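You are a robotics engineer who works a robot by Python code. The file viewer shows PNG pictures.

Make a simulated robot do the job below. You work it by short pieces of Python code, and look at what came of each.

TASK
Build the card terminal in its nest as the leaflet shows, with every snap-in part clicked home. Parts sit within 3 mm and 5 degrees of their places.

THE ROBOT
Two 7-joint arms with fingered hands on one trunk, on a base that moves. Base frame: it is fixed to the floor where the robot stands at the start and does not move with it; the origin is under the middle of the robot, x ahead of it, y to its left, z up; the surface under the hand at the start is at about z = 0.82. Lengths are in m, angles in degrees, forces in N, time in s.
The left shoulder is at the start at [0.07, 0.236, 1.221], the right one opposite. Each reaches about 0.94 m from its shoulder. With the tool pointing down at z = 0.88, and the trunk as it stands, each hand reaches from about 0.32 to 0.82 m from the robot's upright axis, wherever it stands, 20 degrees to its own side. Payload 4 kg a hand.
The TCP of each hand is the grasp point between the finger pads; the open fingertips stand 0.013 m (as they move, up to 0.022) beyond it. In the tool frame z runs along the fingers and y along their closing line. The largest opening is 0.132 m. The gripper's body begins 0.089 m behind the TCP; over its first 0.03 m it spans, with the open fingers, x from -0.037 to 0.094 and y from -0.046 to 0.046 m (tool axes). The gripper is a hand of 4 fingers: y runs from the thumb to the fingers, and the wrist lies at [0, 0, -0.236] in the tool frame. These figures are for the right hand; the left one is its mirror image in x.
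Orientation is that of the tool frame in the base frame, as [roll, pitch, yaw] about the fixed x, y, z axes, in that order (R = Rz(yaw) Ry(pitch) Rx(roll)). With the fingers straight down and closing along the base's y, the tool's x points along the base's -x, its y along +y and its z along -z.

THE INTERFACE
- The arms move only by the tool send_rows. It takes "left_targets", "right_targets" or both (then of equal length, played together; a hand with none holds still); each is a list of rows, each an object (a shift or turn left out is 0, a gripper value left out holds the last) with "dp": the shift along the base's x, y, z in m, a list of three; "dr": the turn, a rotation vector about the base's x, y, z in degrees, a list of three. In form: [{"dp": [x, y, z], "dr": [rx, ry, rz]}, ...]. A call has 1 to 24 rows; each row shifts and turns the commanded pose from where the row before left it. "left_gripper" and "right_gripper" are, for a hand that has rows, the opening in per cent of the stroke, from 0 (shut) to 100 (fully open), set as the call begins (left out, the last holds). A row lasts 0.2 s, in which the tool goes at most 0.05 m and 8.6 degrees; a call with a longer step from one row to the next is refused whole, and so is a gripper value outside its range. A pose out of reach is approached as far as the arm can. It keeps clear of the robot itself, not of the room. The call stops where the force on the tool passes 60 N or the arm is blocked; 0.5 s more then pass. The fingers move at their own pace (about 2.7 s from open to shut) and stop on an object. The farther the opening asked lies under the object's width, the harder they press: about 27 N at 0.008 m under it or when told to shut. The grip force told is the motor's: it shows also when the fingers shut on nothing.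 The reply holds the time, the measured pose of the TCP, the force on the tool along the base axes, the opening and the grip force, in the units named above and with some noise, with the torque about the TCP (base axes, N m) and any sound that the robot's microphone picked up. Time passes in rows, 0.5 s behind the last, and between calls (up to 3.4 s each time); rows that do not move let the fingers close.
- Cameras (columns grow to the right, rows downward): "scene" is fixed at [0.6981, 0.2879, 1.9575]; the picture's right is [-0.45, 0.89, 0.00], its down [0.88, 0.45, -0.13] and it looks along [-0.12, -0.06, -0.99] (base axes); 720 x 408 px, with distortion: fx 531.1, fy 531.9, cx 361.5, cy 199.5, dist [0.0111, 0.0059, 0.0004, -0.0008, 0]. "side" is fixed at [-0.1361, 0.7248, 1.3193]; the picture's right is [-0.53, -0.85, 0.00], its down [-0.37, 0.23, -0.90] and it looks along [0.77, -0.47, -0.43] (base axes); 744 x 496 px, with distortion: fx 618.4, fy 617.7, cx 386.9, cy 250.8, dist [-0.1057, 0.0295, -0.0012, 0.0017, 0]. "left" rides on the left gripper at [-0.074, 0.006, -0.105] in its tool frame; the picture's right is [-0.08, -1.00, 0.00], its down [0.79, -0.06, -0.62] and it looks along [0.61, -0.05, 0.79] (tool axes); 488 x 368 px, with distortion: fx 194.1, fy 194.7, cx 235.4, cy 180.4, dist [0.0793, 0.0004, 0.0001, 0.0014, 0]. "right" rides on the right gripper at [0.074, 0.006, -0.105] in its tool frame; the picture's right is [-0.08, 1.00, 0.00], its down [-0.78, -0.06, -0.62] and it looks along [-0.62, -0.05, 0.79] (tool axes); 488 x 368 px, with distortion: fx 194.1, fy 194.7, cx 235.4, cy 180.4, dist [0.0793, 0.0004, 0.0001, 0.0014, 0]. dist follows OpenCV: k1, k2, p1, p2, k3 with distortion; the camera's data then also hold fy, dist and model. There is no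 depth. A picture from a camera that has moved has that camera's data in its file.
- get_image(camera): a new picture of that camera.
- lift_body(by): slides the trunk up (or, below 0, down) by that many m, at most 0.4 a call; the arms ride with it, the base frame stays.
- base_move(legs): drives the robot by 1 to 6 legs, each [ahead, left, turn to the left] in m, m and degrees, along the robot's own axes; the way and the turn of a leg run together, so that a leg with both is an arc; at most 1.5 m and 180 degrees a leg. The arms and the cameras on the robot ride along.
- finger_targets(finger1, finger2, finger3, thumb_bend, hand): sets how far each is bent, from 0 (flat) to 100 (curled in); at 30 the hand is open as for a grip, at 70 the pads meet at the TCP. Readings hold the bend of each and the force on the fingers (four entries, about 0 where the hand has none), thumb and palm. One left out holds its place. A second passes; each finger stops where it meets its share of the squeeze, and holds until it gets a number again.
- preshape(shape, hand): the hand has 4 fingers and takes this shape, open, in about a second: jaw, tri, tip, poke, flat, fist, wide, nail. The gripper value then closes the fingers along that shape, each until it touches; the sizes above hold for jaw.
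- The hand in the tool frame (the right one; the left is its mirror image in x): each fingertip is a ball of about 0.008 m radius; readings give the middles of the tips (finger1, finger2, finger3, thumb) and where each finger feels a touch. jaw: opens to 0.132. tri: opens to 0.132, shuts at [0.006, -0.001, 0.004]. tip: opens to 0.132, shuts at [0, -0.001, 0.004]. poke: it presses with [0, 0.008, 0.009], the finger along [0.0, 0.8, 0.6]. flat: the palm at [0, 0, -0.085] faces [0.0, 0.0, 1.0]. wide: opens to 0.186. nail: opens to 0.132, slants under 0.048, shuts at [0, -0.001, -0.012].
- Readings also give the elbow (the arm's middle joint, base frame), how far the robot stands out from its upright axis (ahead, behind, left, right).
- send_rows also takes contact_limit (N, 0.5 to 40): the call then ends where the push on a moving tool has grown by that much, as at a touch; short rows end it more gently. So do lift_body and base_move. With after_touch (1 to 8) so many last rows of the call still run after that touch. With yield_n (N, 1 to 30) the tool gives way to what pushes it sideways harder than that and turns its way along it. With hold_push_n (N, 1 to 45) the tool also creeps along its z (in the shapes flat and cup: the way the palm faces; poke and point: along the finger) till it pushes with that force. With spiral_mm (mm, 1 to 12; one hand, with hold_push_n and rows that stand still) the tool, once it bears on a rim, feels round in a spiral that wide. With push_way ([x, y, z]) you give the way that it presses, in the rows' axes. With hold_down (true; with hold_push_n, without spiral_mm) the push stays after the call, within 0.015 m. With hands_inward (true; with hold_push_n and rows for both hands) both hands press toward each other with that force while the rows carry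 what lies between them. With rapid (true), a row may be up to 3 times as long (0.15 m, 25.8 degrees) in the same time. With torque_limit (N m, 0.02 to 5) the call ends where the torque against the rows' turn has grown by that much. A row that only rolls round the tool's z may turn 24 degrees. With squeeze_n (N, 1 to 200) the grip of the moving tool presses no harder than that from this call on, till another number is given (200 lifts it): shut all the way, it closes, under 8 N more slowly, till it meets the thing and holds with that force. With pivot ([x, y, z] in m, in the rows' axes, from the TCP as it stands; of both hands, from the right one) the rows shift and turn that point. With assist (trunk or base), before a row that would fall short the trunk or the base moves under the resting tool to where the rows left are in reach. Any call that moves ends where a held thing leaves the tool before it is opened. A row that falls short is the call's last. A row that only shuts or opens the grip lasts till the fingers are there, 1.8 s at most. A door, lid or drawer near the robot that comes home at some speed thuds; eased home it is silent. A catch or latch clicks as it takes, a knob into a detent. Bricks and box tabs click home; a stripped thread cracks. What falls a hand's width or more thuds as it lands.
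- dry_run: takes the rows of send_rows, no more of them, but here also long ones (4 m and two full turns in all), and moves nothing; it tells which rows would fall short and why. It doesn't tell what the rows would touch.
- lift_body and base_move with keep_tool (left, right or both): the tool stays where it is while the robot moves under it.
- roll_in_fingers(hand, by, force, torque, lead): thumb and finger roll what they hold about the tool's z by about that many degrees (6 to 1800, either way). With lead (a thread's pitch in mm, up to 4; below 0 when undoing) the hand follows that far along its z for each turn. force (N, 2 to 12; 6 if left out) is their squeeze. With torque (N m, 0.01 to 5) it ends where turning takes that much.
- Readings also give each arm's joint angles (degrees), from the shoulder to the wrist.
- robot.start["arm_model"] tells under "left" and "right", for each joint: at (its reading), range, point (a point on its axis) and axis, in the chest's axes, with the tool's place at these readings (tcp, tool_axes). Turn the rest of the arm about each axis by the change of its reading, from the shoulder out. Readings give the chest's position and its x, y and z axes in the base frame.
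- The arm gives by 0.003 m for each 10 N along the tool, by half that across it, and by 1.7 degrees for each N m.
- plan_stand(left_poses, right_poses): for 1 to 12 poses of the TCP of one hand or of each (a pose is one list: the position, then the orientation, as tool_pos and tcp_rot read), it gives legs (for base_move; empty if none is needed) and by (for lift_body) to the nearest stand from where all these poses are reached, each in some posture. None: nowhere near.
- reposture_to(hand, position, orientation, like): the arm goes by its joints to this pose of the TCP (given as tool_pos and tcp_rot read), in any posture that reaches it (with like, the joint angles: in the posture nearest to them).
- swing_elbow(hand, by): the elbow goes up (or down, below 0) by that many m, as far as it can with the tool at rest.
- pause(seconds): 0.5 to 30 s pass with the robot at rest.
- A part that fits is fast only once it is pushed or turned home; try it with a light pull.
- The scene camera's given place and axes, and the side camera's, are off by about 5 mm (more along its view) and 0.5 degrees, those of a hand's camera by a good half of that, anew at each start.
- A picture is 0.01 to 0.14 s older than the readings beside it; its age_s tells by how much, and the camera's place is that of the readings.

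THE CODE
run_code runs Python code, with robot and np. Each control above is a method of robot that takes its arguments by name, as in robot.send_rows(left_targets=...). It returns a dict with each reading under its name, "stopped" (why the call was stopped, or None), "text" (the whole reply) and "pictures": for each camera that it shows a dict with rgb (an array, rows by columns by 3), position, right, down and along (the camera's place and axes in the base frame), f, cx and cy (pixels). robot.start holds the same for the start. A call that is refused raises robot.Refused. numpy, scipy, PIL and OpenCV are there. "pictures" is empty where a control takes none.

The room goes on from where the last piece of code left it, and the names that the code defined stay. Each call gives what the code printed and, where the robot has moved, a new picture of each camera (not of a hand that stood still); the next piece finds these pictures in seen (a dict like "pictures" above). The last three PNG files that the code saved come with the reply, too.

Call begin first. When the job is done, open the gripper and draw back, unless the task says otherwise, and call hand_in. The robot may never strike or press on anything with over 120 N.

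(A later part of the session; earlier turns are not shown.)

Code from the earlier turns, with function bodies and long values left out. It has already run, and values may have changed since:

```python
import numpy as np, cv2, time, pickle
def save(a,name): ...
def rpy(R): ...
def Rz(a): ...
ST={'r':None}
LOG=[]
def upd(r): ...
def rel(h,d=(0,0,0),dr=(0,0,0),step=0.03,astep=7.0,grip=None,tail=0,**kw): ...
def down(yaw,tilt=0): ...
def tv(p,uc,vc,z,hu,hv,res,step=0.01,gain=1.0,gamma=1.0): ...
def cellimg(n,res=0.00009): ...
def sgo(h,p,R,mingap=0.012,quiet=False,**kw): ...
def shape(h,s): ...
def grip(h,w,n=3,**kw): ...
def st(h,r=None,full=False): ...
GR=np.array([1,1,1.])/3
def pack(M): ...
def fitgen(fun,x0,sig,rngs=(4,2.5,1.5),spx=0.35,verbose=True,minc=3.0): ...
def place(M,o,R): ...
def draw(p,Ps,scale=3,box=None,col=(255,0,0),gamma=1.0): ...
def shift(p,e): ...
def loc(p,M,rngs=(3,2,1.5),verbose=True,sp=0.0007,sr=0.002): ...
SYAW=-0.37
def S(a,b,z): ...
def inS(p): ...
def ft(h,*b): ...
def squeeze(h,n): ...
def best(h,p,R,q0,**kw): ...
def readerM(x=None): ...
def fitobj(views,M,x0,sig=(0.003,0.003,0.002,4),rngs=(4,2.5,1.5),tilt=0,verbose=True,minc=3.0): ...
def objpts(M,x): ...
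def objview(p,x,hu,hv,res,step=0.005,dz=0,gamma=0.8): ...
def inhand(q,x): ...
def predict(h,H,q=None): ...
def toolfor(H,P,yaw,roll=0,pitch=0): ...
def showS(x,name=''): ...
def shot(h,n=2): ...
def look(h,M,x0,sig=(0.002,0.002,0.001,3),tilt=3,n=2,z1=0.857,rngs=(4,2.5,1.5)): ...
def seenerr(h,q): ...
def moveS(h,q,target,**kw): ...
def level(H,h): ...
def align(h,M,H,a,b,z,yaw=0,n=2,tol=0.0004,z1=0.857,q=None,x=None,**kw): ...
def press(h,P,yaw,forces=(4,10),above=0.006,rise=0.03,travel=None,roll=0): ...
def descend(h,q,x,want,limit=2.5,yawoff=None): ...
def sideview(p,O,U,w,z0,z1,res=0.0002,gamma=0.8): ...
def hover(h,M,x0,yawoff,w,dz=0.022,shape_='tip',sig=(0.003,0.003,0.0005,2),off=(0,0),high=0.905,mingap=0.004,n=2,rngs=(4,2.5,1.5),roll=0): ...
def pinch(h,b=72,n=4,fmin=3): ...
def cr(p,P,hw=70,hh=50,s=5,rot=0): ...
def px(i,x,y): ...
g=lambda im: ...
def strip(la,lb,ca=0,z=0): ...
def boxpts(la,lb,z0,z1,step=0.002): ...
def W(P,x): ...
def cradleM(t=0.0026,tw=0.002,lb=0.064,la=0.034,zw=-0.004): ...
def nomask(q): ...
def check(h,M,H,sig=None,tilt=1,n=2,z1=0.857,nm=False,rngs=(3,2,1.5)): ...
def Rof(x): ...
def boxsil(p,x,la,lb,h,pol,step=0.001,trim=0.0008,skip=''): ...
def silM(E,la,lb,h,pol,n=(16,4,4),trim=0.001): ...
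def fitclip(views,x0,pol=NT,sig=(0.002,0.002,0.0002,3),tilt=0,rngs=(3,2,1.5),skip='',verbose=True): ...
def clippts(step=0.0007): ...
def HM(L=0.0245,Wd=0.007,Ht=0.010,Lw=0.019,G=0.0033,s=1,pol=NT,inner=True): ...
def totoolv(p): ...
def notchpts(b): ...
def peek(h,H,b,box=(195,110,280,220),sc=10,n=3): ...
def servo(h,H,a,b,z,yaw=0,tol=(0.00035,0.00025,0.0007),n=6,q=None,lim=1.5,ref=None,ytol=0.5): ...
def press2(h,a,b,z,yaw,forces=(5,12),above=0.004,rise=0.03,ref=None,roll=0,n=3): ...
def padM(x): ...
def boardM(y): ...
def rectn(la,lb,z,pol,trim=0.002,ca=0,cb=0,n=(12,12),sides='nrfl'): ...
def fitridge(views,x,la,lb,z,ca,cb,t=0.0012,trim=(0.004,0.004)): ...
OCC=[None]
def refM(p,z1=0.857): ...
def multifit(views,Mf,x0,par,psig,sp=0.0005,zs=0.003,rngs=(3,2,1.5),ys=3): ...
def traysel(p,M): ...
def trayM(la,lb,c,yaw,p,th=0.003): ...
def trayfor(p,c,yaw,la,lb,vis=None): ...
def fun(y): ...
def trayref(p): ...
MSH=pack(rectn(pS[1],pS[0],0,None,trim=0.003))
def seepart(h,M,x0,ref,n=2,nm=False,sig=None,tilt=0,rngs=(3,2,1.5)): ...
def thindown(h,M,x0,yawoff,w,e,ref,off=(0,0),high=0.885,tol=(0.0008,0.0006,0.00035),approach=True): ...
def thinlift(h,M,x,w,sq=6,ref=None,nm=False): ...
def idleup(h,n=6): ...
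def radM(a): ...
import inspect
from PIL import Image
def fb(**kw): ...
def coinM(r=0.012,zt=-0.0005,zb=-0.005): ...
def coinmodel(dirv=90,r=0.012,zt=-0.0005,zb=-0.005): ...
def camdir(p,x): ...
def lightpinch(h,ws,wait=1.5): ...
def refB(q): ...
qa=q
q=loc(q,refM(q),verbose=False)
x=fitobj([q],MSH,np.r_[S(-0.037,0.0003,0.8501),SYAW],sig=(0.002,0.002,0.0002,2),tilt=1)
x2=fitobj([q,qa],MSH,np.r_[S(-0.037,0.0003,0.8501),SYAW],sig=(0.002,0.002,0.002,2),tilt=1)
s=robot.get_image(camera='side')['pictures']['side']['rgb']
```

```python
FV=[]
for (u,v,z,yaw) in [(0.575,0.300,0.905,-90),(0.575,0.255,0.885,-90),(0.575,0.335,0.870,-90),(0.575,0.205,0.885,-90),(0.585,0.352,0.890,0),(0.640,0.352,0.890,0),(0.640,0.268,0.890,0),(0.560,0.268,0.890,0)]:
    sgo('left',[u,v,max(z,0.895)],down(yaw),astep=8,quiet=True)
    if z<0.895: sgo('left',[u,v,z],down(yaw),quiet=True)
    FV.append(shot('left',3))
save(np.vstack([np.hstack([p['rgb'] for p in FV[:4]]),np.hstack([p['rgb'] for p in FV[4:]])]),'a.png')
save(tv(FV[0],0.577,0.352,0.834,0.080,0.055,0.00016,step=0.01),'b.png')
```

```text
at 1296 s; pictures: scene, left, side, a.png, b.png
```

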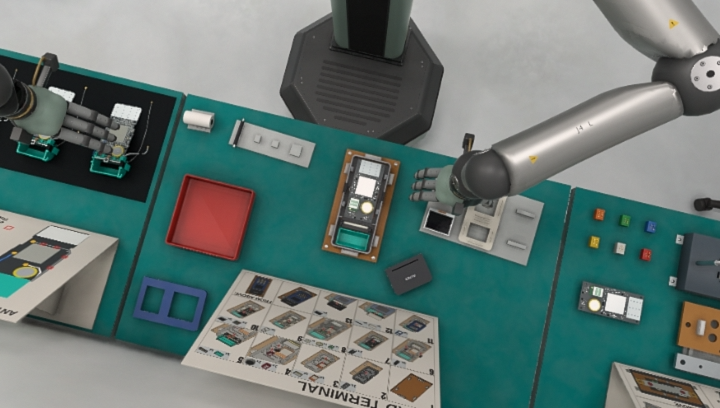

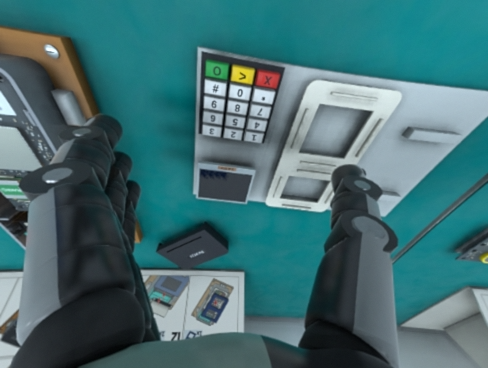

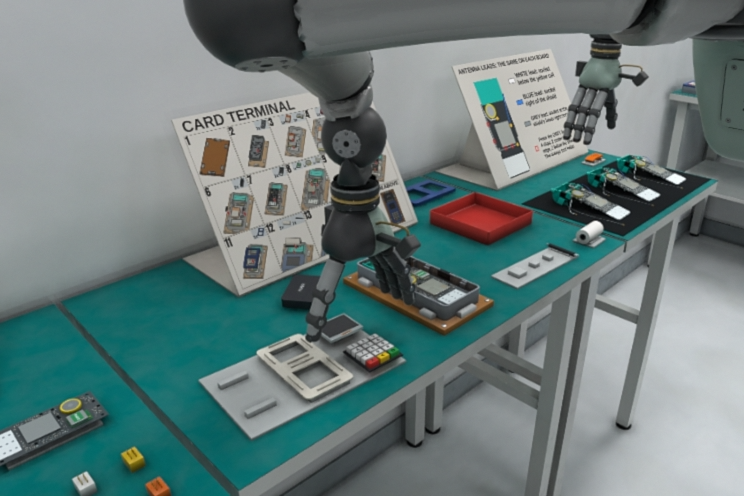

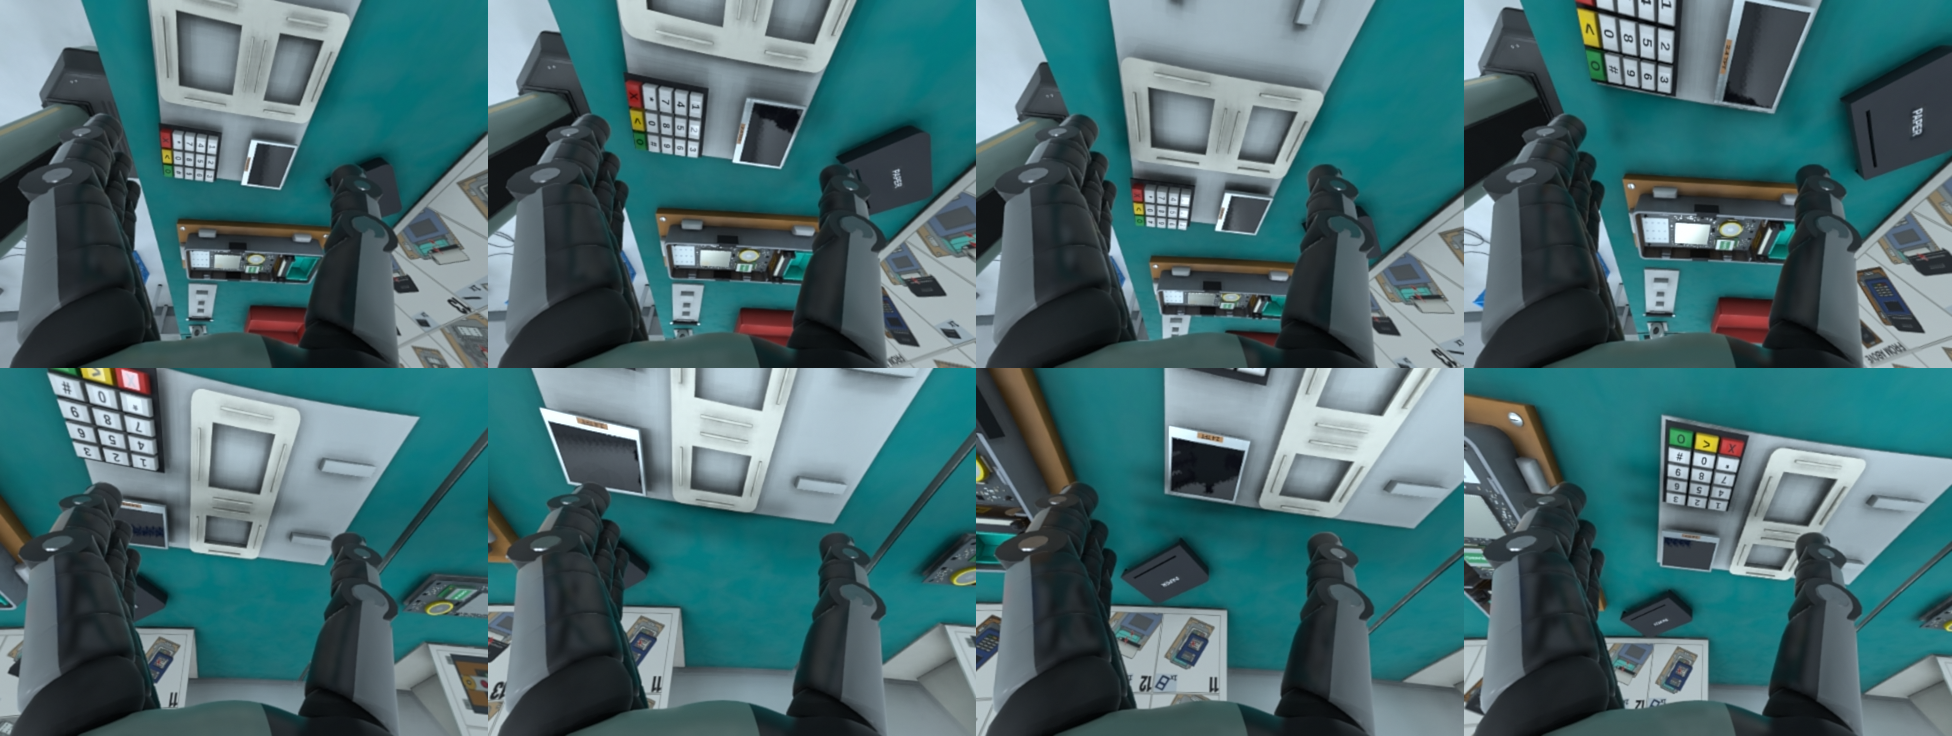

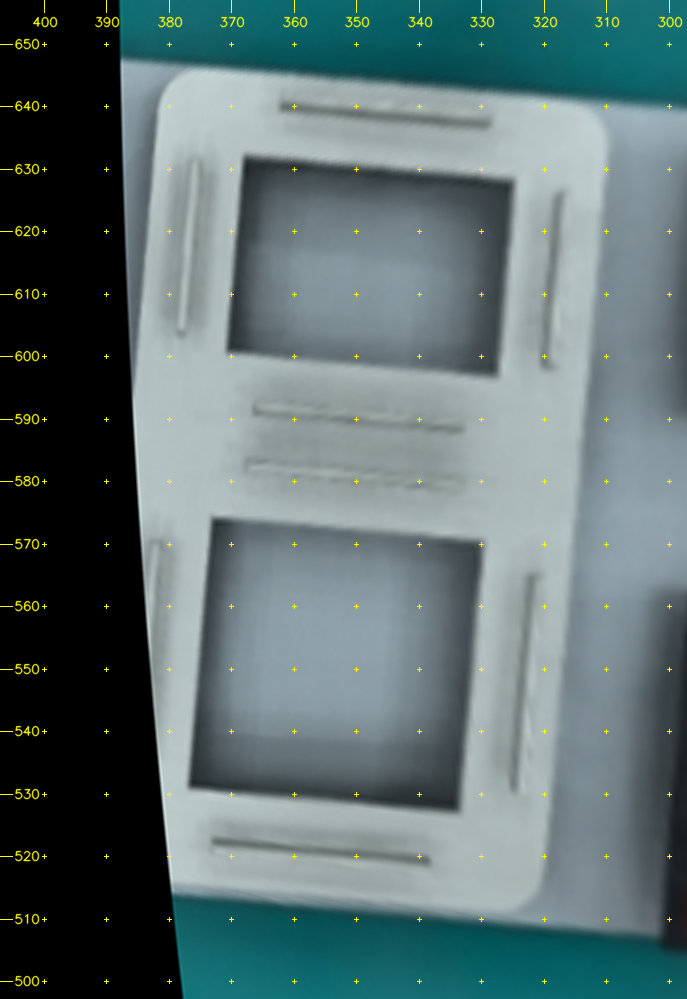

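```python
print(GR, [np.array(a).shape for a in pack(rectn(0.1,0.1,0,GR))])
def hole(o): return [(P,t,-s,pol) for P,t,s,pol in o]
def frameM(par,n=1):
    L,Wd,c1,l1,w1,c2,l2,w2,t=par
    return pack(rectn(L,Wd,0,GR,trim=0.010,n=(30,14))+hole(rectn(l1,w1,0,GR,ca=c1,trim=0.002,n=(12,12)))+hole(rectn(l2,w2,0,GR,ca=c2,trim=0.002,n=(10,12))))
def walls(M,p,x,t):
    """edges whose wall faces the camera are seen at their foot; M[2] points into the material"""
    P,T,N,Wp=place(M,x[:3],Rz(x[3])); vis=((p['position']-P)*N).sum(1)<0
    P0=M[0].copy(); P0[vis,2]-=t; return (P0,)+tuple(M[1:])
def multifit2(views,Mf,x0,par,psig,ti=-1,sp=0.0005,zs=0.003,rngs=(4,2.5,1.5,1.5),ys=3):
    n=len(views); k=len(par); x0=np.array(x0,float)
    def fun(y):
        M=Mf(y[4:4+k]); return [(p,)+place(walls(M,p,x0,y[4:4+k][ti]),y[:3]+y[4+k+3*i:7+k+3*i],Rz(y[3])) for i,p in enumerate(views)]
    y,sd=fitgen(fun,list(x0)+list(par)+[0]*(3*n),[0.003,0.003,zs,ys]+list(psig)+[sp]*(3*n),rngs=rngs)
    print('  pose',(y[:3]*1000).round(2),round(y[3],2),'par',(y[4:4+k]*1000).round(2),'sd',(sd[4:4+k]*1000).round(2),'zsd %.2f'%(sd[2]*1000))
    print('  shifts',(y[4+k:]*1000).round(1).reshape(-1,3).tolist())
    return y[:4],y[4:4+k],[shift(p,np.r_[-y[4+k+3*i:7+k+3*i],0,0,0]) for i,p in enumerate(views)]
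M_=pack(rectn(0.1,0.1,0,GR)); print(M_[0][0],M_[2][0])
xF,pF,FVs=multifit2(FV,frameM,[0.577,0.3505,0.834,-4.7],[0.130,0.073,-0.0265,0.044,0.044,0.0375,0.032,0.044,0.002],[0.003]*8+[0.001],zs=0.005)
xF,pF,FVs=multifit2(FV,frameM,xF,pF,[0.002]*8+[0.001],zs=0.005)
x6=lambda x: np.r_[x[:4],0,0]
save(draw(FVs[2],objpts(walls(frameM(pF),FVs[2],xF,pF[-1]),x6(xF)),scale=5,box=(120,40,370,200),gamma=1.3),'a.png')
save(draw(FVs[4],objpts(walls(frameM(pF),FVs[4],xF,pF[-1]),x6(xF)),scale=5,box=(160,10,330,200),gamma=1.3),'b.png')
```

```text
[0.3333 0.3333 0.3333] [(48, 3), (48, 3), (48, 3), (48, 3)]
[-0.05   0.048  0.   ] [ 1.  0. -0.]
  fit n 970 inl 0.98 med 0.08
  pose [578.35 350.79 834.53] -4.95 par [131.08  72.02 -27.54  43.73  43.73  36.34  31.81  43.65   0.49] sd [0.46 0.24 0.13 0.17 0.17 0.15 0.15 0.17 0.19] zsd 0.53
  shifts [[-0.1, 0.1, -0.0], [0.5, -0.1, 0.2], [0.5, -0.3, 0.2], [0.0, 0.0, 0.0], [-0.7, 0.3, -0.1], [-0.1, 0.0, -0.4], [-0.4, -0.0, 0.3], [0.4, -0.0, -0.0]]
  fit n 985 inl 0.99 med 0.08
  pose [578.89 350.76 834.5 ] -4.95 par [130.06  72.04 -28.07  43.72  43.72  35.81  31.79  43.64   0.43] sd [0.41 0.23 0.11 0.17 0.16 0.13 0.15 0.17 0.19] zsd 0.52
  shifts [[-0.1, 0.1, -0.0], [0.4, -0.1, 0.2], [0.5, -0.3, 0.2], [0.0, 0.0, 0.0], [-0.7, 0.3, -0.1], [-0.1, 0.0, -0.4], [-0.4, -0.0, 0.3], [0.5, -0.0, -0.1]]
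at 1296 s; pictures: a.png, b.png
```

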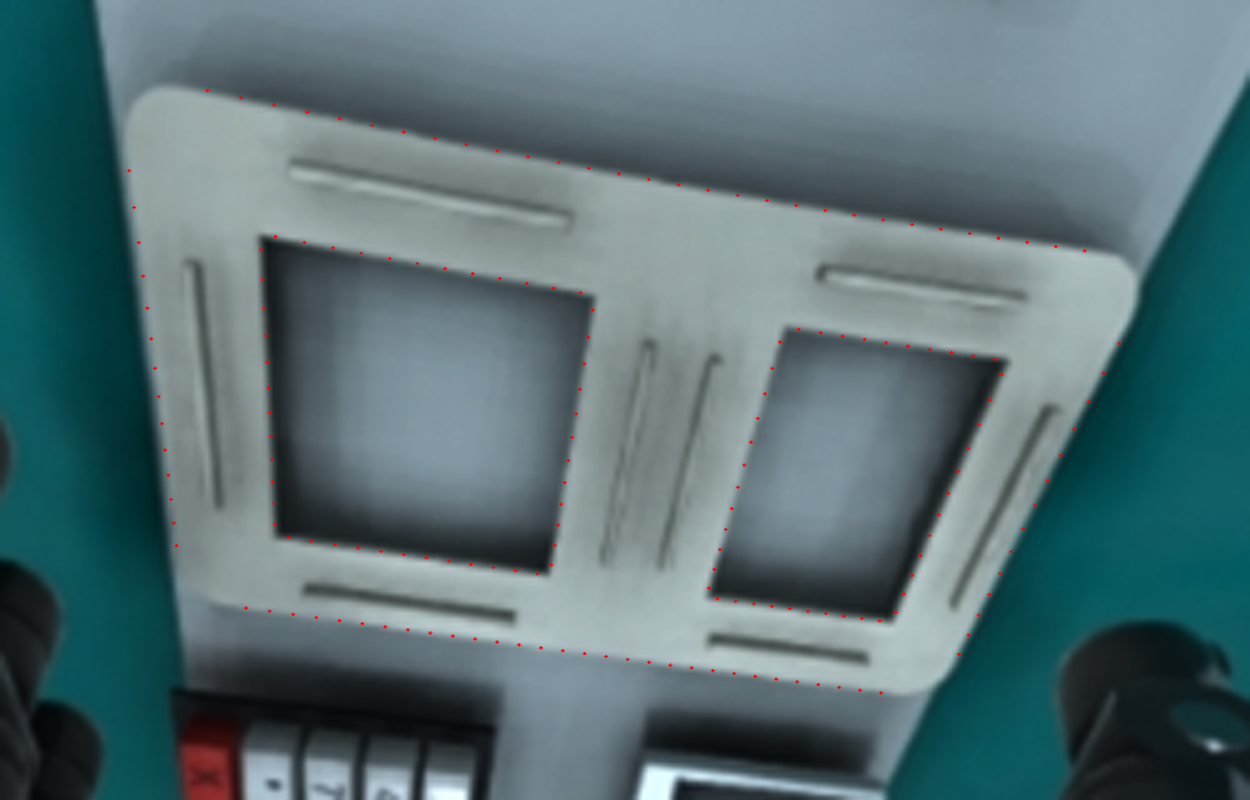

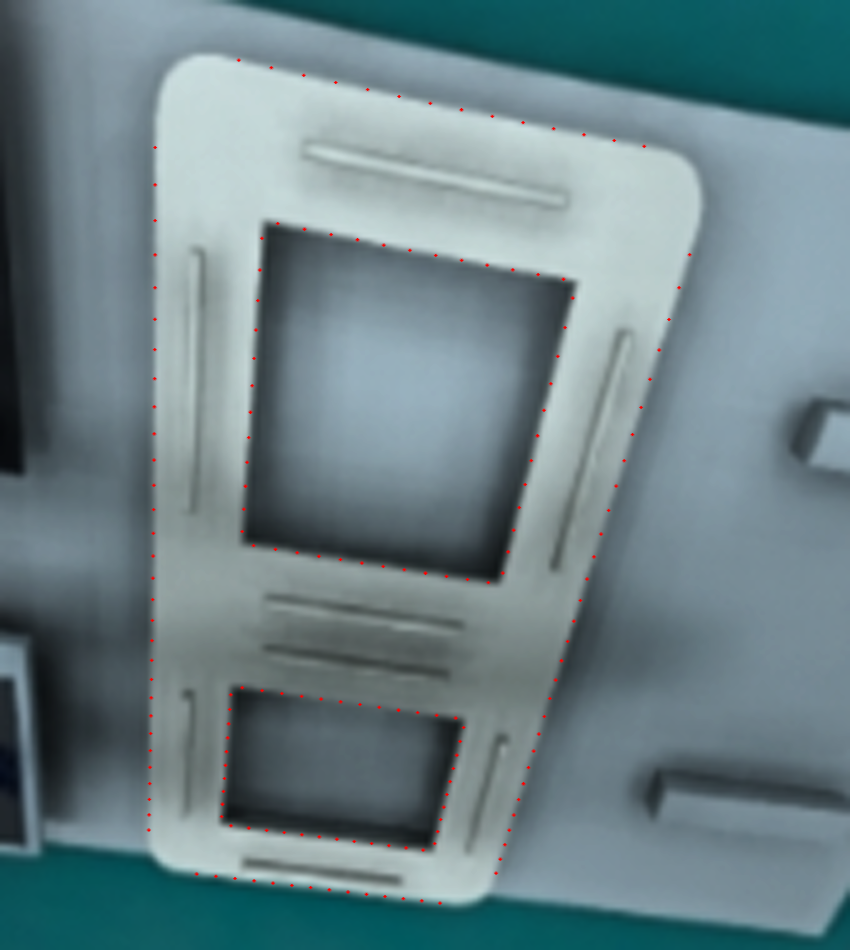

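```python
pF=np.array([0.130,0.072,-0.0281,0.0437,0.0437,0.0358,0.0318,0.0437,0.0004])
MF=frameM(pF)
def refF(q): return place(walls(MF,q,xF,0.0004),xF[:3],Rz(xF[3]))
rel('left',[0,0,0.015])
q,x=thindown('left',MF,xF,-90,0.030,0.0013,refF,off=(0,0.007),high=0.895,tol=(0.0008,0.0007,0.0003))
st('left',full=True)
save(draw(q,objpts(MF,x),scale=5,box=(110,110,370,250),gamma=1.0),'a.png')
```

```text
part [578.89 350.85 834.5 ] yaw -4.99 in tool [1.97 5.82 2.22] read-seen [ 0.6 -0.1  0.5]
   part [578.91 350.84 834.48] yaw -5.01 in tool [-0.22  7.25 -4.56] read-seen [ 1.4 -0.6 -1. ]
   part [578.9  350.84 834.49] yaw -4.97 in tool [-0.14  6.01 -4.44] read-seen [ 1.3 -0.4 -0.3]
L t 1306.5 uvz [586.2 349.7 829.8] rpy [-179.9   -0.1  -95.3] F [-0.3  0.4  0.1] w 0.0303 g 0.0  
   q [86.9, 58.1, -119.5, 98.5, -58.1, -6.3, -56.1] ff [0.1, 0.0, 0.0, 0.0, 0.0, 0.1] tips [[-23.6, 102.7, -11.7], [0.2, 23.0, -11.9], [23.3, 101.9, -12.5], [0.2, -25.4, -13.4]] T [-0.01, -0.02, 0.02]
at 1307 s; pictures: scene, left, side, a.png
```

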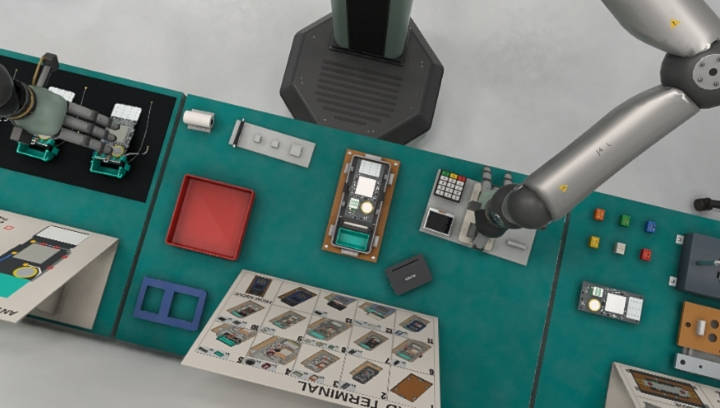

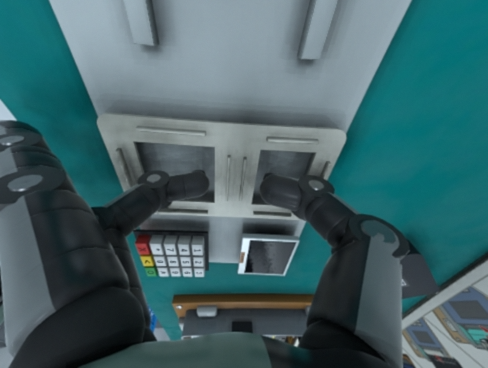

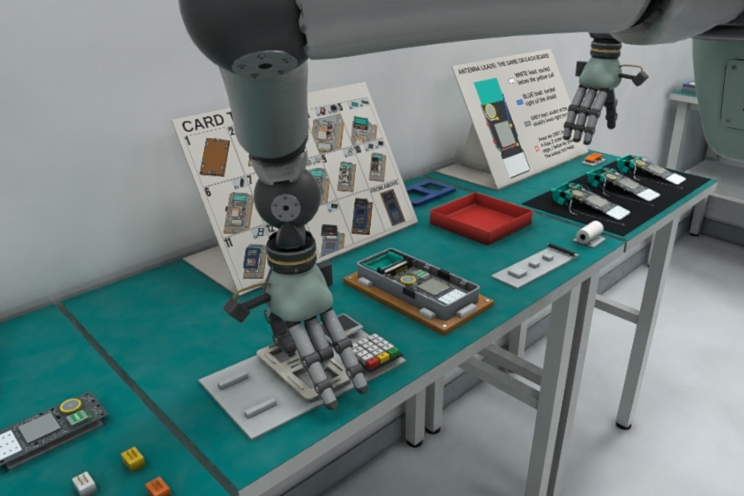

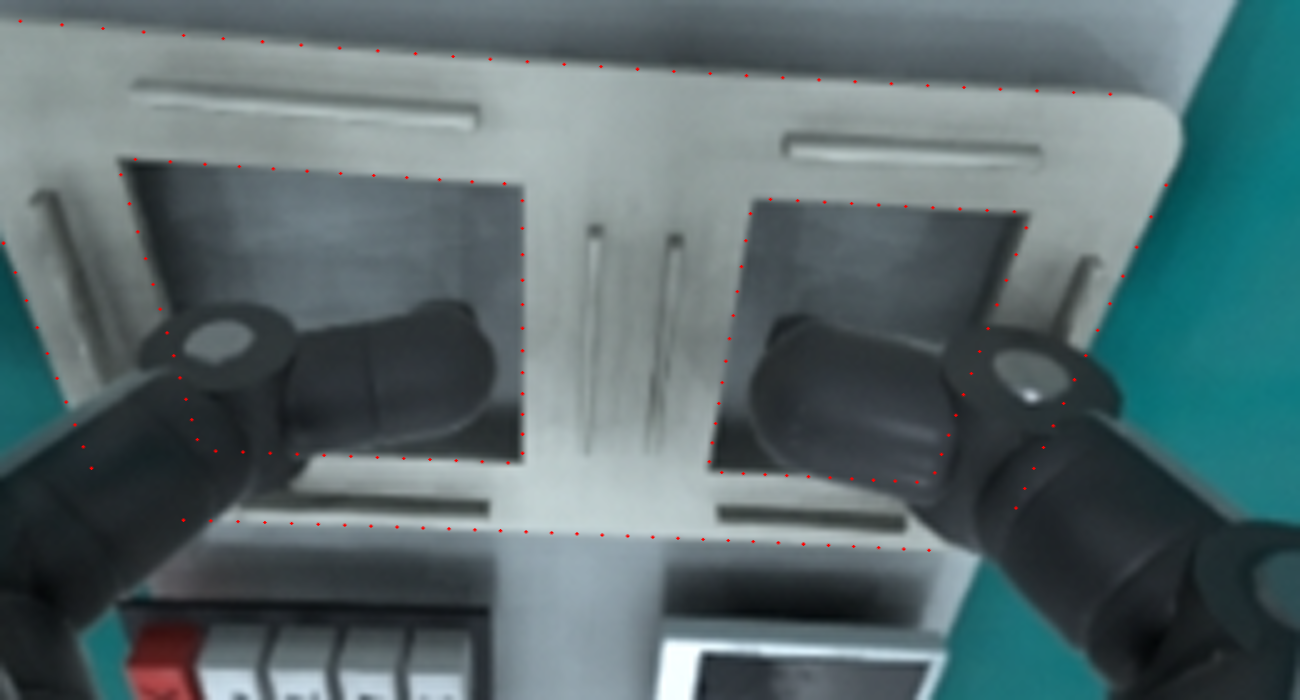

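```python
lightpinch('left',(0.0225,0.0182))
q0,x=seepart('left',MF,x,refF); H=inhand(q0,x)
save(draw(q0,objpts(MF,x),scale=5,box=(90,105,370,245),gamma=1.0),'a.png')
```

```text
L t 1308.1 uvz [586.2 349.9 829.9] rpy [-179.9   -0.1  -95.2] F [-0.8 -0.7  0.8] w 0.0224 g 0.2  
   q [86.9, 58.1, -119.5, 98.5, -58.2, -6.3, -56.1] ff [0.0, 0.1, 0.0, 0.1, 0.0, 0.0] tips [[-23.6, 102.7, -11.7], [0.6, 19.7, -10.3], [22.7, 99.9, -10.2], [-0.6, -21.1, -13.2]] T [-0.02, 0.0, 0.01]
[0.0, 69.0, 2.0, 52.0] None
L t 1309.7 uvz [586.3 349.8 830.2] rpy [-179.9   -0.1  -95.2] F [-0.6  0.1  0.4] w 0.0171 g 0.0  
   q [86.9, 58.1, -119.5, 98.5, -58.2, -6.3, -56.1] ff [0.1, 0.7, 0.0, 0.1, 0.2, 0.1] tips [[-23.3, 98.7, -8.6], [0.2, 15.2, -11.2], [22.7, 102.1, -12.1], [0.1, -18.8, -13.3]] T [0.01, 0.03, -0.02]
[4.0, 71.0, 2.0, 54.0] [None, [-0.0001, 0.0119, -0.0029], None, None]
[4.0, 70.0, 2.0, 54.0] [0.0, 1.2, 0.0, 0.1, 0.1, 0.0]
L t 1314.9 uvz [584.5 349.7 831.6] rpy [-180.     0.   -95.2] F [0.1 0.2 2.6] w 0.1091 g 1.2  
   q [87.0, 58.1, -119.5, 98.5, -58.3, -6.2, -56.1] ff [0.0, 2.4, 0.1, 0.0, 0.0, 0.0] tips [[-22.8, 102.4, -13.1], [-0.5, 17.0, -10.7], [23.8, 102.9, -12.6], [0.2, -18.4, -12.7]] T [0.01, 0.03, 0.0]
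[0.0, 70.0, 1.0, 54.0] [None, [-0.0009, 0.0119, -0.0028], None, None]
   part [578.89 350.83 834.48] yaw -4.98 in tool [-0.06  6.7  -3.54] read-seen [-1.  -0.5  0.7]
at 1315 s; pictures: scene, left, side, a.png
```

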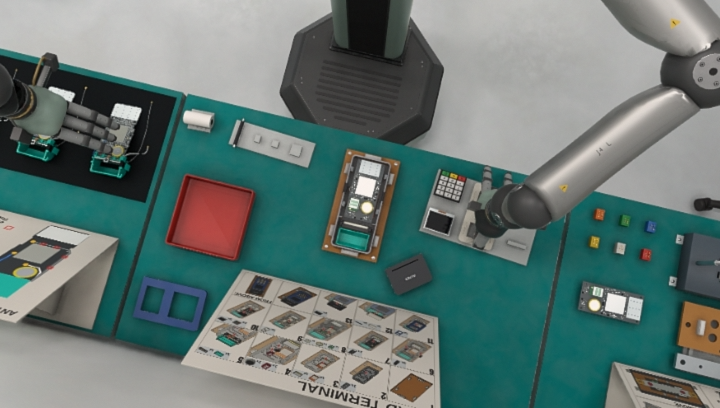

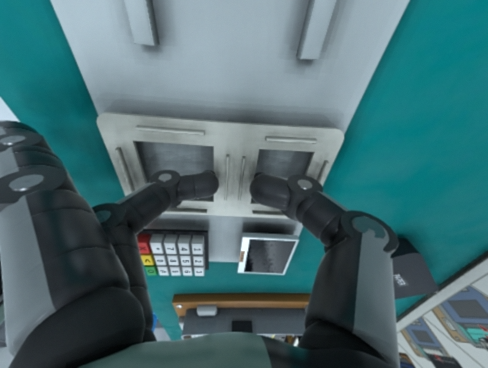

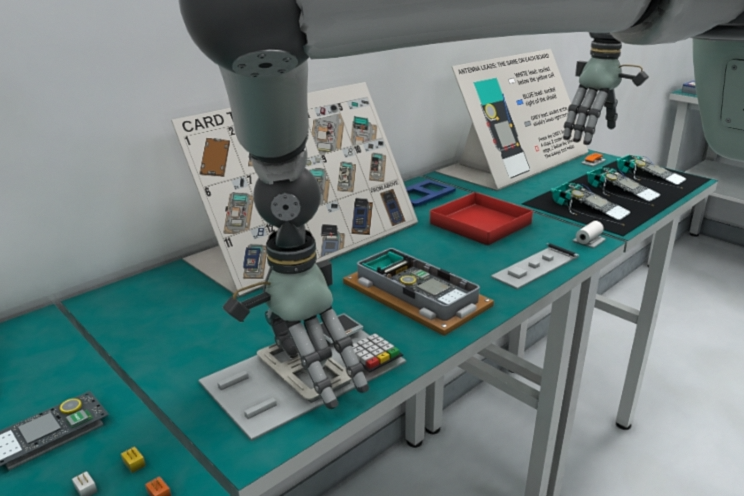

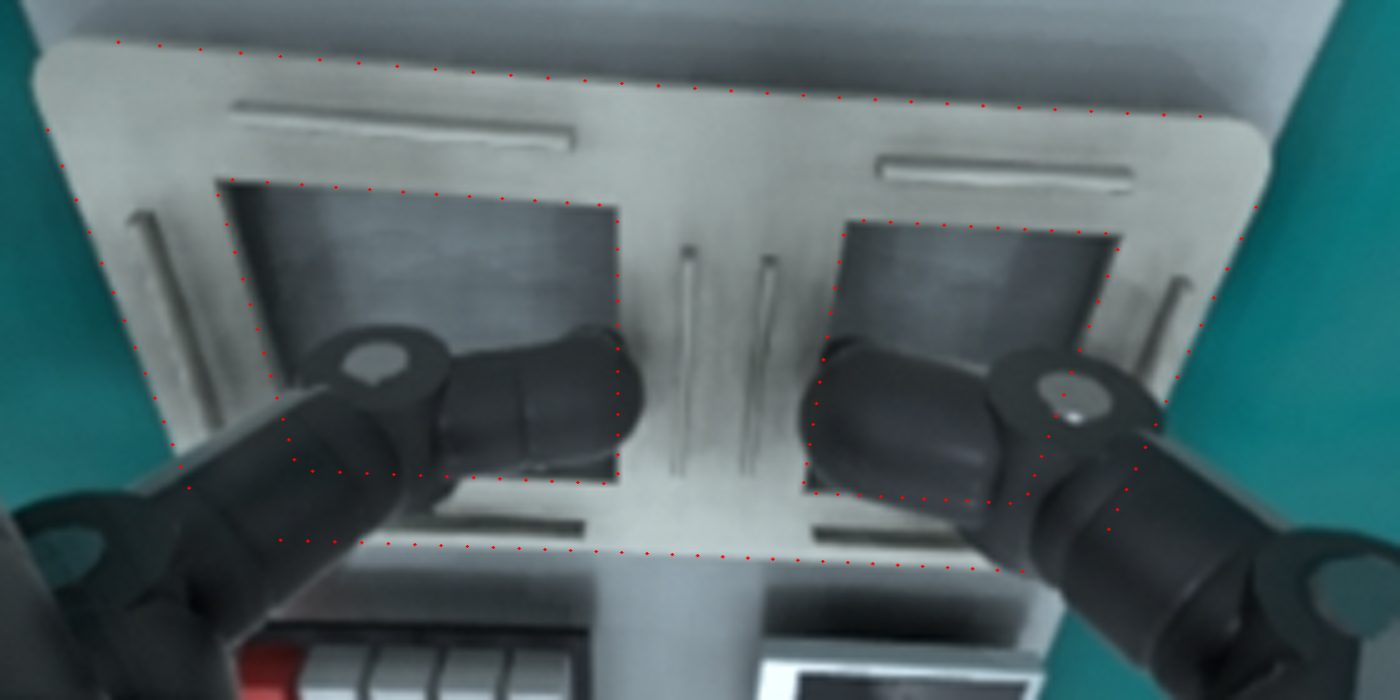

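```python
grip('left',0.028,n=4); st('left',full=True)
r=rel('left',[0,0,-0.004],step=0.0005,contact_limit=1.5,tail=1); st('left',full=True); print(r.get('left_touch'))
q0,x=seepart('left',MF,x,refF)
```

```text
L t 1316.3 uvz [584.5 349.8 830.8] rpy [-179.9   -0.1  -95.2] F [-0.1 -0.3  0.5] w 0.0286 g 0.1  
   q [86.9, 58.1, -119.5, 98.5, -58.2, -6.3, -56.1] ff [0.1, 0.0, 0.1, 0.0, 0.0, 0.1] tips [[-22.8, 102.4, -13.1], [0.0, 22.1, -10.9], [23.5, 102.6, -11.8], [0.4, -24.1, -13.7]] T [-0.03, -0.02, 0.0]
L t 1318.3 uvz [584.5 348.5 826.7] rpy [-179.9    0.   -95.2] F [-0.9 -0.2  0.7] w 0.0286 g 0.0  
   q [86.4, 57.8, -119.5, 98.1, -57.7, -6.4, -56.2] ff [0.1, 0.0, 0.0, 0.0, 0.1, 0.0] tips [[-22.8, 102.4, -13.1], [0.0, 22.1, -10.9], [23.5, 102.6, -11.8], [0.4, -24.1, -13.7]] T [0.03, 0.02, -0.03]
None
   part [578.9  350.84 834.47] yaw -4.98 in tool [-0.66  7.96 -7.82] read-seen [-2.2 -1.   0. ]
at 1318 s; pictures: scene, left, side
```

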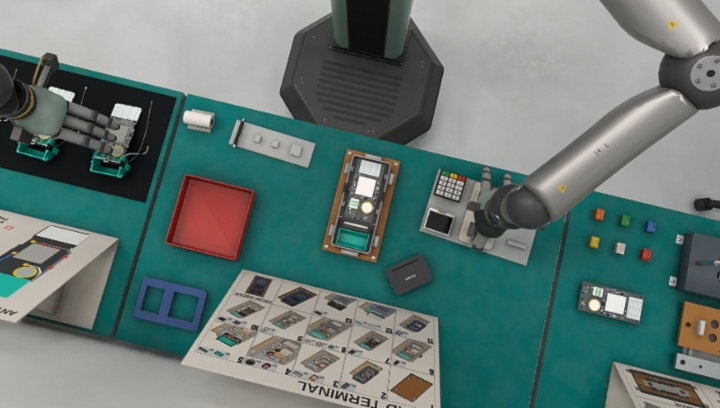

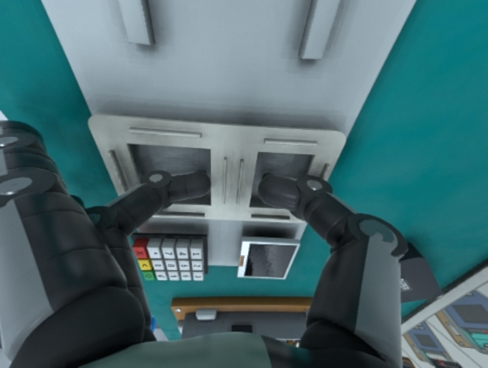

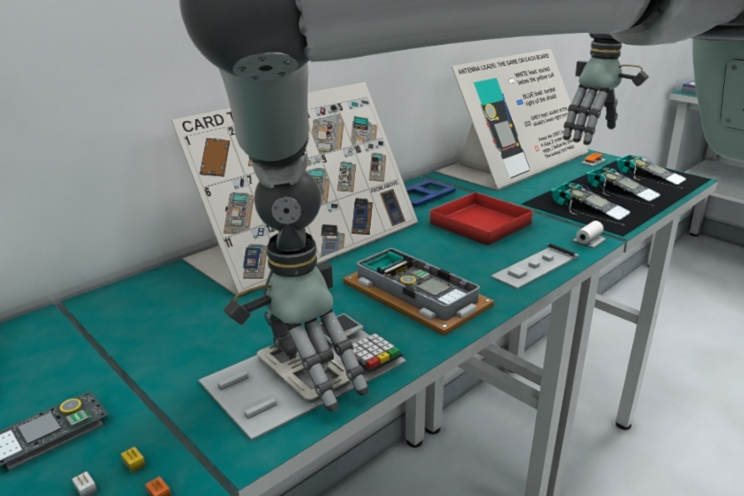

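```python
q,x=thindown('left',MF,xF,-90,0.030,0.0026,refF,off=(0,0.0068),approach=False,tol=(0.0008,0.0008,0.0003))
grip('left',0.0182,n=4); st('left',full=True); print(ST['r'].get('left_touch'),ST['r']['left_bend'])
q0,x=seepart('left',MF,x,refF); H=inhand(q0,x)
save(draw(q0,objpts(MF,x),scale=5,box=(90,105,370,245),gamma=1.0),'a.png')
```

```text
part [578.9  350.85 834.48] yaw -4.98 in tool [-0.66  7.96 -7.83] read-seen [-2.2 -1.   0. ]
   part [578.89 350.84 834.48] yaw -4.98 in tool [ 0.31  6.3  -6.05] read-seen [-0.4 -0.3 -0. ]
L t 1320.9 uvz [584.5 350.3 828.9] rpy [-179.9   -0.1  -95.2] F [-0.5  0.   1.3] w 0.019 g 3.8  
   q [86.7, 58.3, -119.5, 98.5, -58.0, -6.4, -56.2] ff [0.0, 4.1, 0.8, 0.0, 4.1, 0.0] tips [[-23.2, 84.9, 0.3], [0.0, 16.9, -11.1], [22.2, 82.7, 2.4], [0.7, -20.3, -11.7]] T [-0.03, 0.03, 0.01]
[None, [0.0002, 0.0114, -0.0036], [0.0226, 0.0824, 0.0093], [0.0008, -0.014, -0.0026]] [19.0, 70.0, 22.0, 53.0]
   part [578.88 350.83 834.48] yaw -5.05 in tool [ 0.38  5.61 -5.49] read-seen [-0.  -0.4 -0.1]
at 1321 s; pictures: scene, left, side, a.png
```

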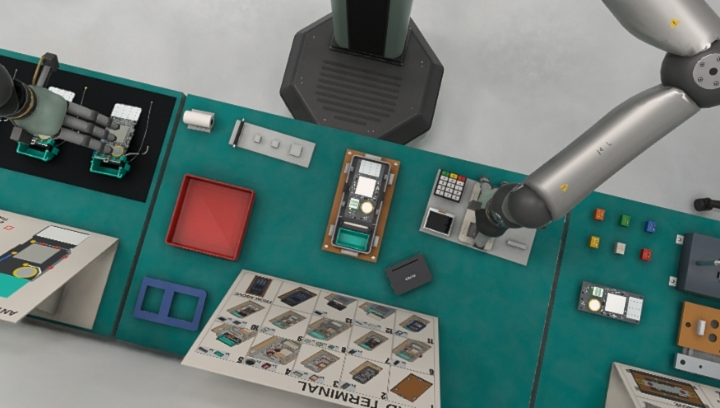

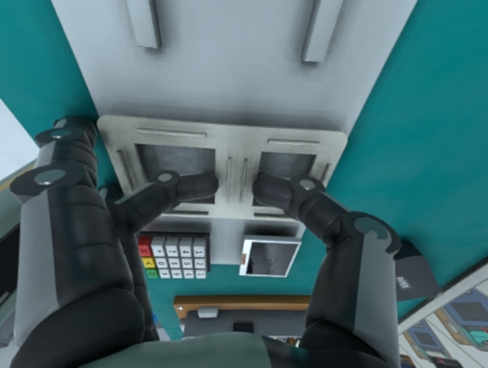

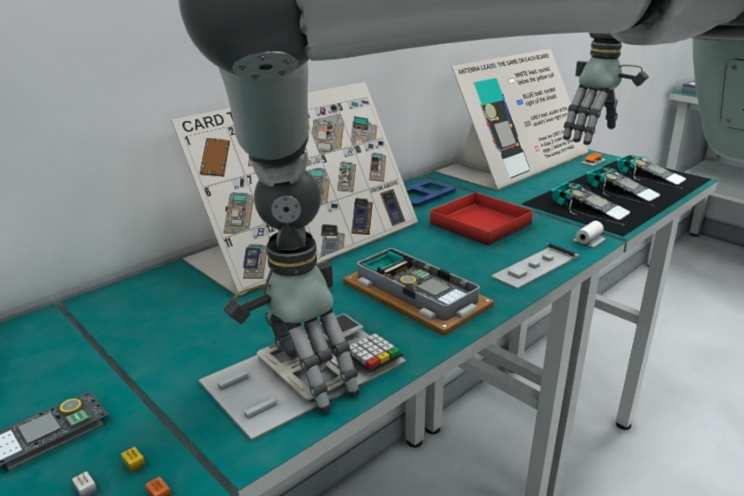

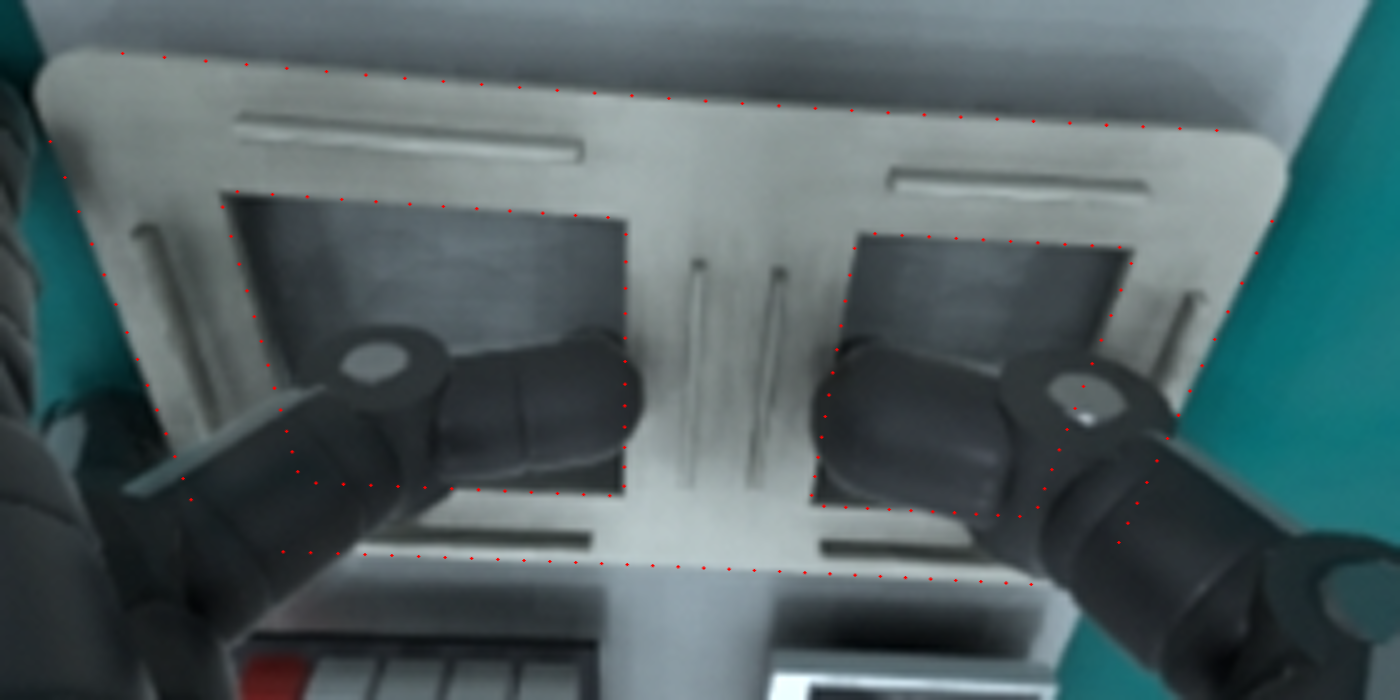

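```python
lightpinch('left',(),wait=0.5)
q0,x=seepart('left',MF,x,refF); H=inhand(q0,x)
rel('left',[0,0,0.005],step=0.001); st('left',full=True)
q=shot('left',2); x=fitobj([q],MF,predict('left',H,q),sig=(0.002,0.002,0.001,2),tilt=2); print(inhand(q,x)[0]*1000,H[0]*1000)
save(draw(q,objpts(MF,predict('left',H,q)),scale=5,box=(90,105,370,245),gamma=1.0),'a.png')
```

```text
[20.0, 70.0, 19.0, 53.0] [0.1, 3.7, 0.0, 0.0, 3.3, 0.1]
L t 1322.3 uvz [584.6 350.3 828.8] rpy [-179.9   -0.1  -95.2] F [-1.2  0.8  1.6] w 0.1115 g 3.6  
   q [86.7, 58.3, -119.5, 98.5, -58.0, -6.5, -56.2] ff [0.0, 3.8, 0.0, 0.0, 3.3, 0.0] tips [[-23.1, 103.9, -13.3], [0.0, 16.9, -11.1], [22.0, 103.2, -12.1], [0.7, -20.3, -11.7]] T [0.02, 0.0, -0.01]
[0.0, 70.0, 0.0, 53.0] [None, [0.0001, 0.0119, -0.0041], None, [0.0015, -0.0135, -0.0034]]
   part [578.87 350.83 834.46] yaw -5.05 in tool [ 0.37  5.64 -5.6 ] read-seen [ 0.  -0.4 -0.1]
L t 1323.7 uvz [582.9 350.8 833.3] rpy [-179.9   -0.1  -95.2] F [ 0.1 -0.1 -1.1] w 0.1115 g 2.6  
   q [87.2, 58.7, -119.3, 99.1, -58.6, -6.5, -56.0] ff [0.1, 2.9, 0.0, 0.0, 2.8, 0.1] tips [[-23.1, 103.9, -13.3], [0.0, 16.9, -11.1], [22.0, 103.2, -12.1], [0.7, -20.3, -11.7]] T [-0.02, -0.04, 0.0]
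  fit n 111 inl 0.89 med 0.11
  obj mm [577.53 351.45 838.43] yaw,roll,pitch [-5.18 -0.19  0.38] sd [0.12 0.1  0.12] [0.15 0.21 0.22]
[ 0.4091  5.5005 -5.4869] [ 0.3689  5.6388 -5.5952]
at 1324 s; pictures: scene, left, side, a.png
```

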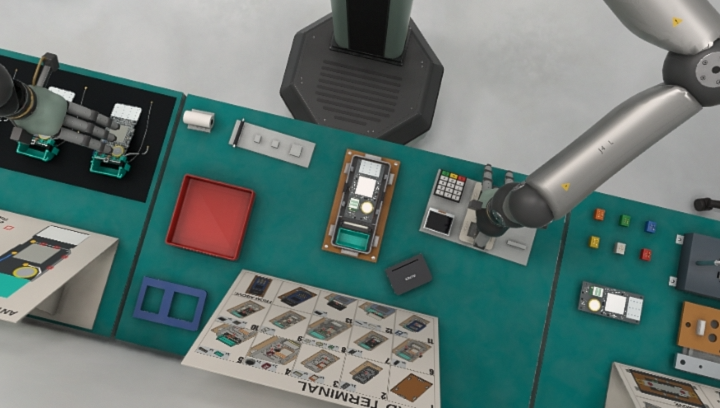

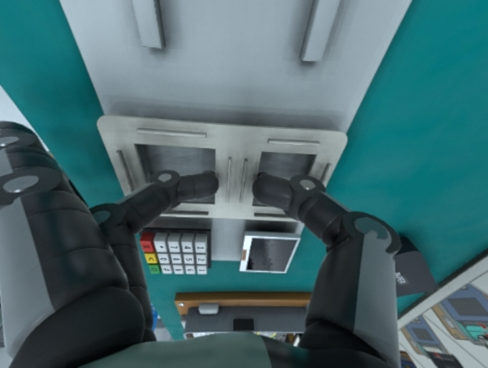

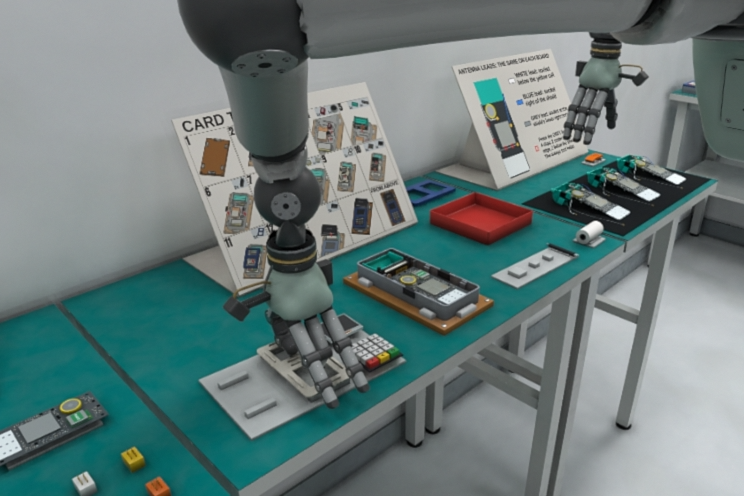

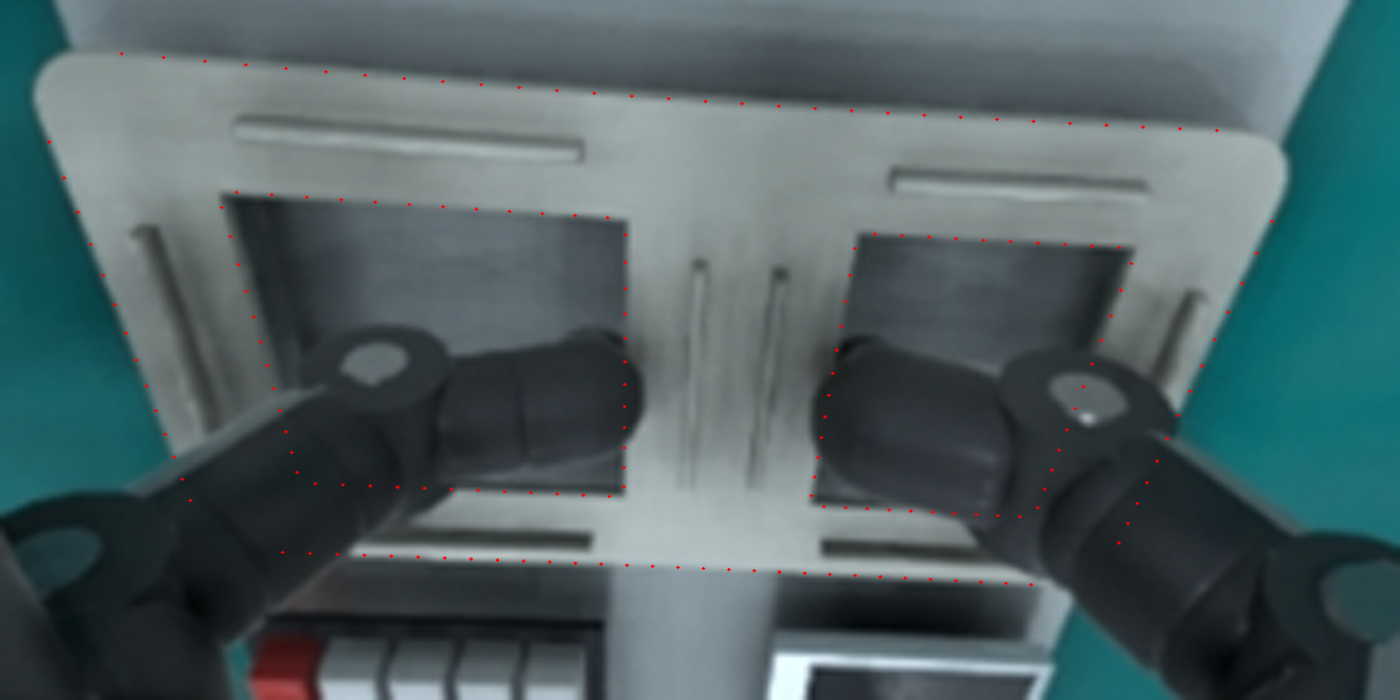

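```python
rel('left',[0,0,0.012],step=0.003); rel('left',[0,0,0.025],step=0.006); st('left',full=True)
p,R=toolfor(H,S(-0.030,0.0,0.878),SYAW,0,0); print(rpy(R))
sgo('left',p,R,step=0.012,astep=3,quiet=True); st('left',full=True)
sgo('left',p-[0,0,0.012],R,step=0.004,astep=3,quiet=True); st('left')
OCC[0]=('left',H,0.130,0.072,-0.002,0.002)
q,x=check('left',MF,H,sig=(0.002,0.002,0.0005,2))
save(draw(q,np.vstack([objpts(MF,x),refM(q)[0]]),scale=4,box=(70,60,420,250),gamma=0.8),'a.png')
save(inS(qa,-0.03,0,0.8545,0.075,0.046,0.00013) if False else objview(qa,np.r_[S(-0.03,0,0.854),SYAW,0,0],0.075,0.046,0.00014),'b.png')
```

```text
L t 1326.4 uvz [582.9 350.5 869.6] rpy [-179.9   -0.1  -95.2] F [-0.2 -0.5 -0.2] w 0.1115 g 3.5  
   q [91.6, 60.7, -118.5, 102.7, -63.1, -5.2, -54.5] ff [0.0, 3.1, 0.0, 0.1, 2.9, 0.0] tips [[-23.1, 103.9, -13.3], [0.0, 16.9, -11.1], [22.0, 103.2, -12.1], [0.7, -20.3, -11.7]] T [-0.02, -0.03, 0.01]
[-179.913     0.0021  -90.4596]
L t 1332.0 uvz [591.9  96.6 873. ] rpy [-179.7   -0.2  -90.1] F [-0.3  0.2 -0.6] w 0.1115 g 3.1  
   q [87.3, 27.3, -110.9, 102.4, -68.4, -7.3, -15.9] ff [0.0, 2.8, 0.0, 0.0, 2.8, 0.0] tips [[-23.1, 103.9, -13.3], [0.0, 16.9, -11.1], [22.0, 103.2, -12.1], [0.7, -20.3, -11.7]] T [-0.01, -0.02, -0.02]
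L t 1333.1 uvz [590.8  93.3 859.6] rpy [180.    0.3 -90.2] F [ 0.3 -0.3 -0.7] w 0.1115 g 2.2  
part in shell frame mm [-29.85  -1.91 864.72] yaw 0.13 roll 0.2 pitch 0.5
   tcp (seen) [-24.4   -1.42 859.21] read [-23.38  -1.96 859.6 ] in hand [ 0.45  5.47 -5.5 ]
at 1333 s; pictures: scene, left, side, a.png, b.png
```

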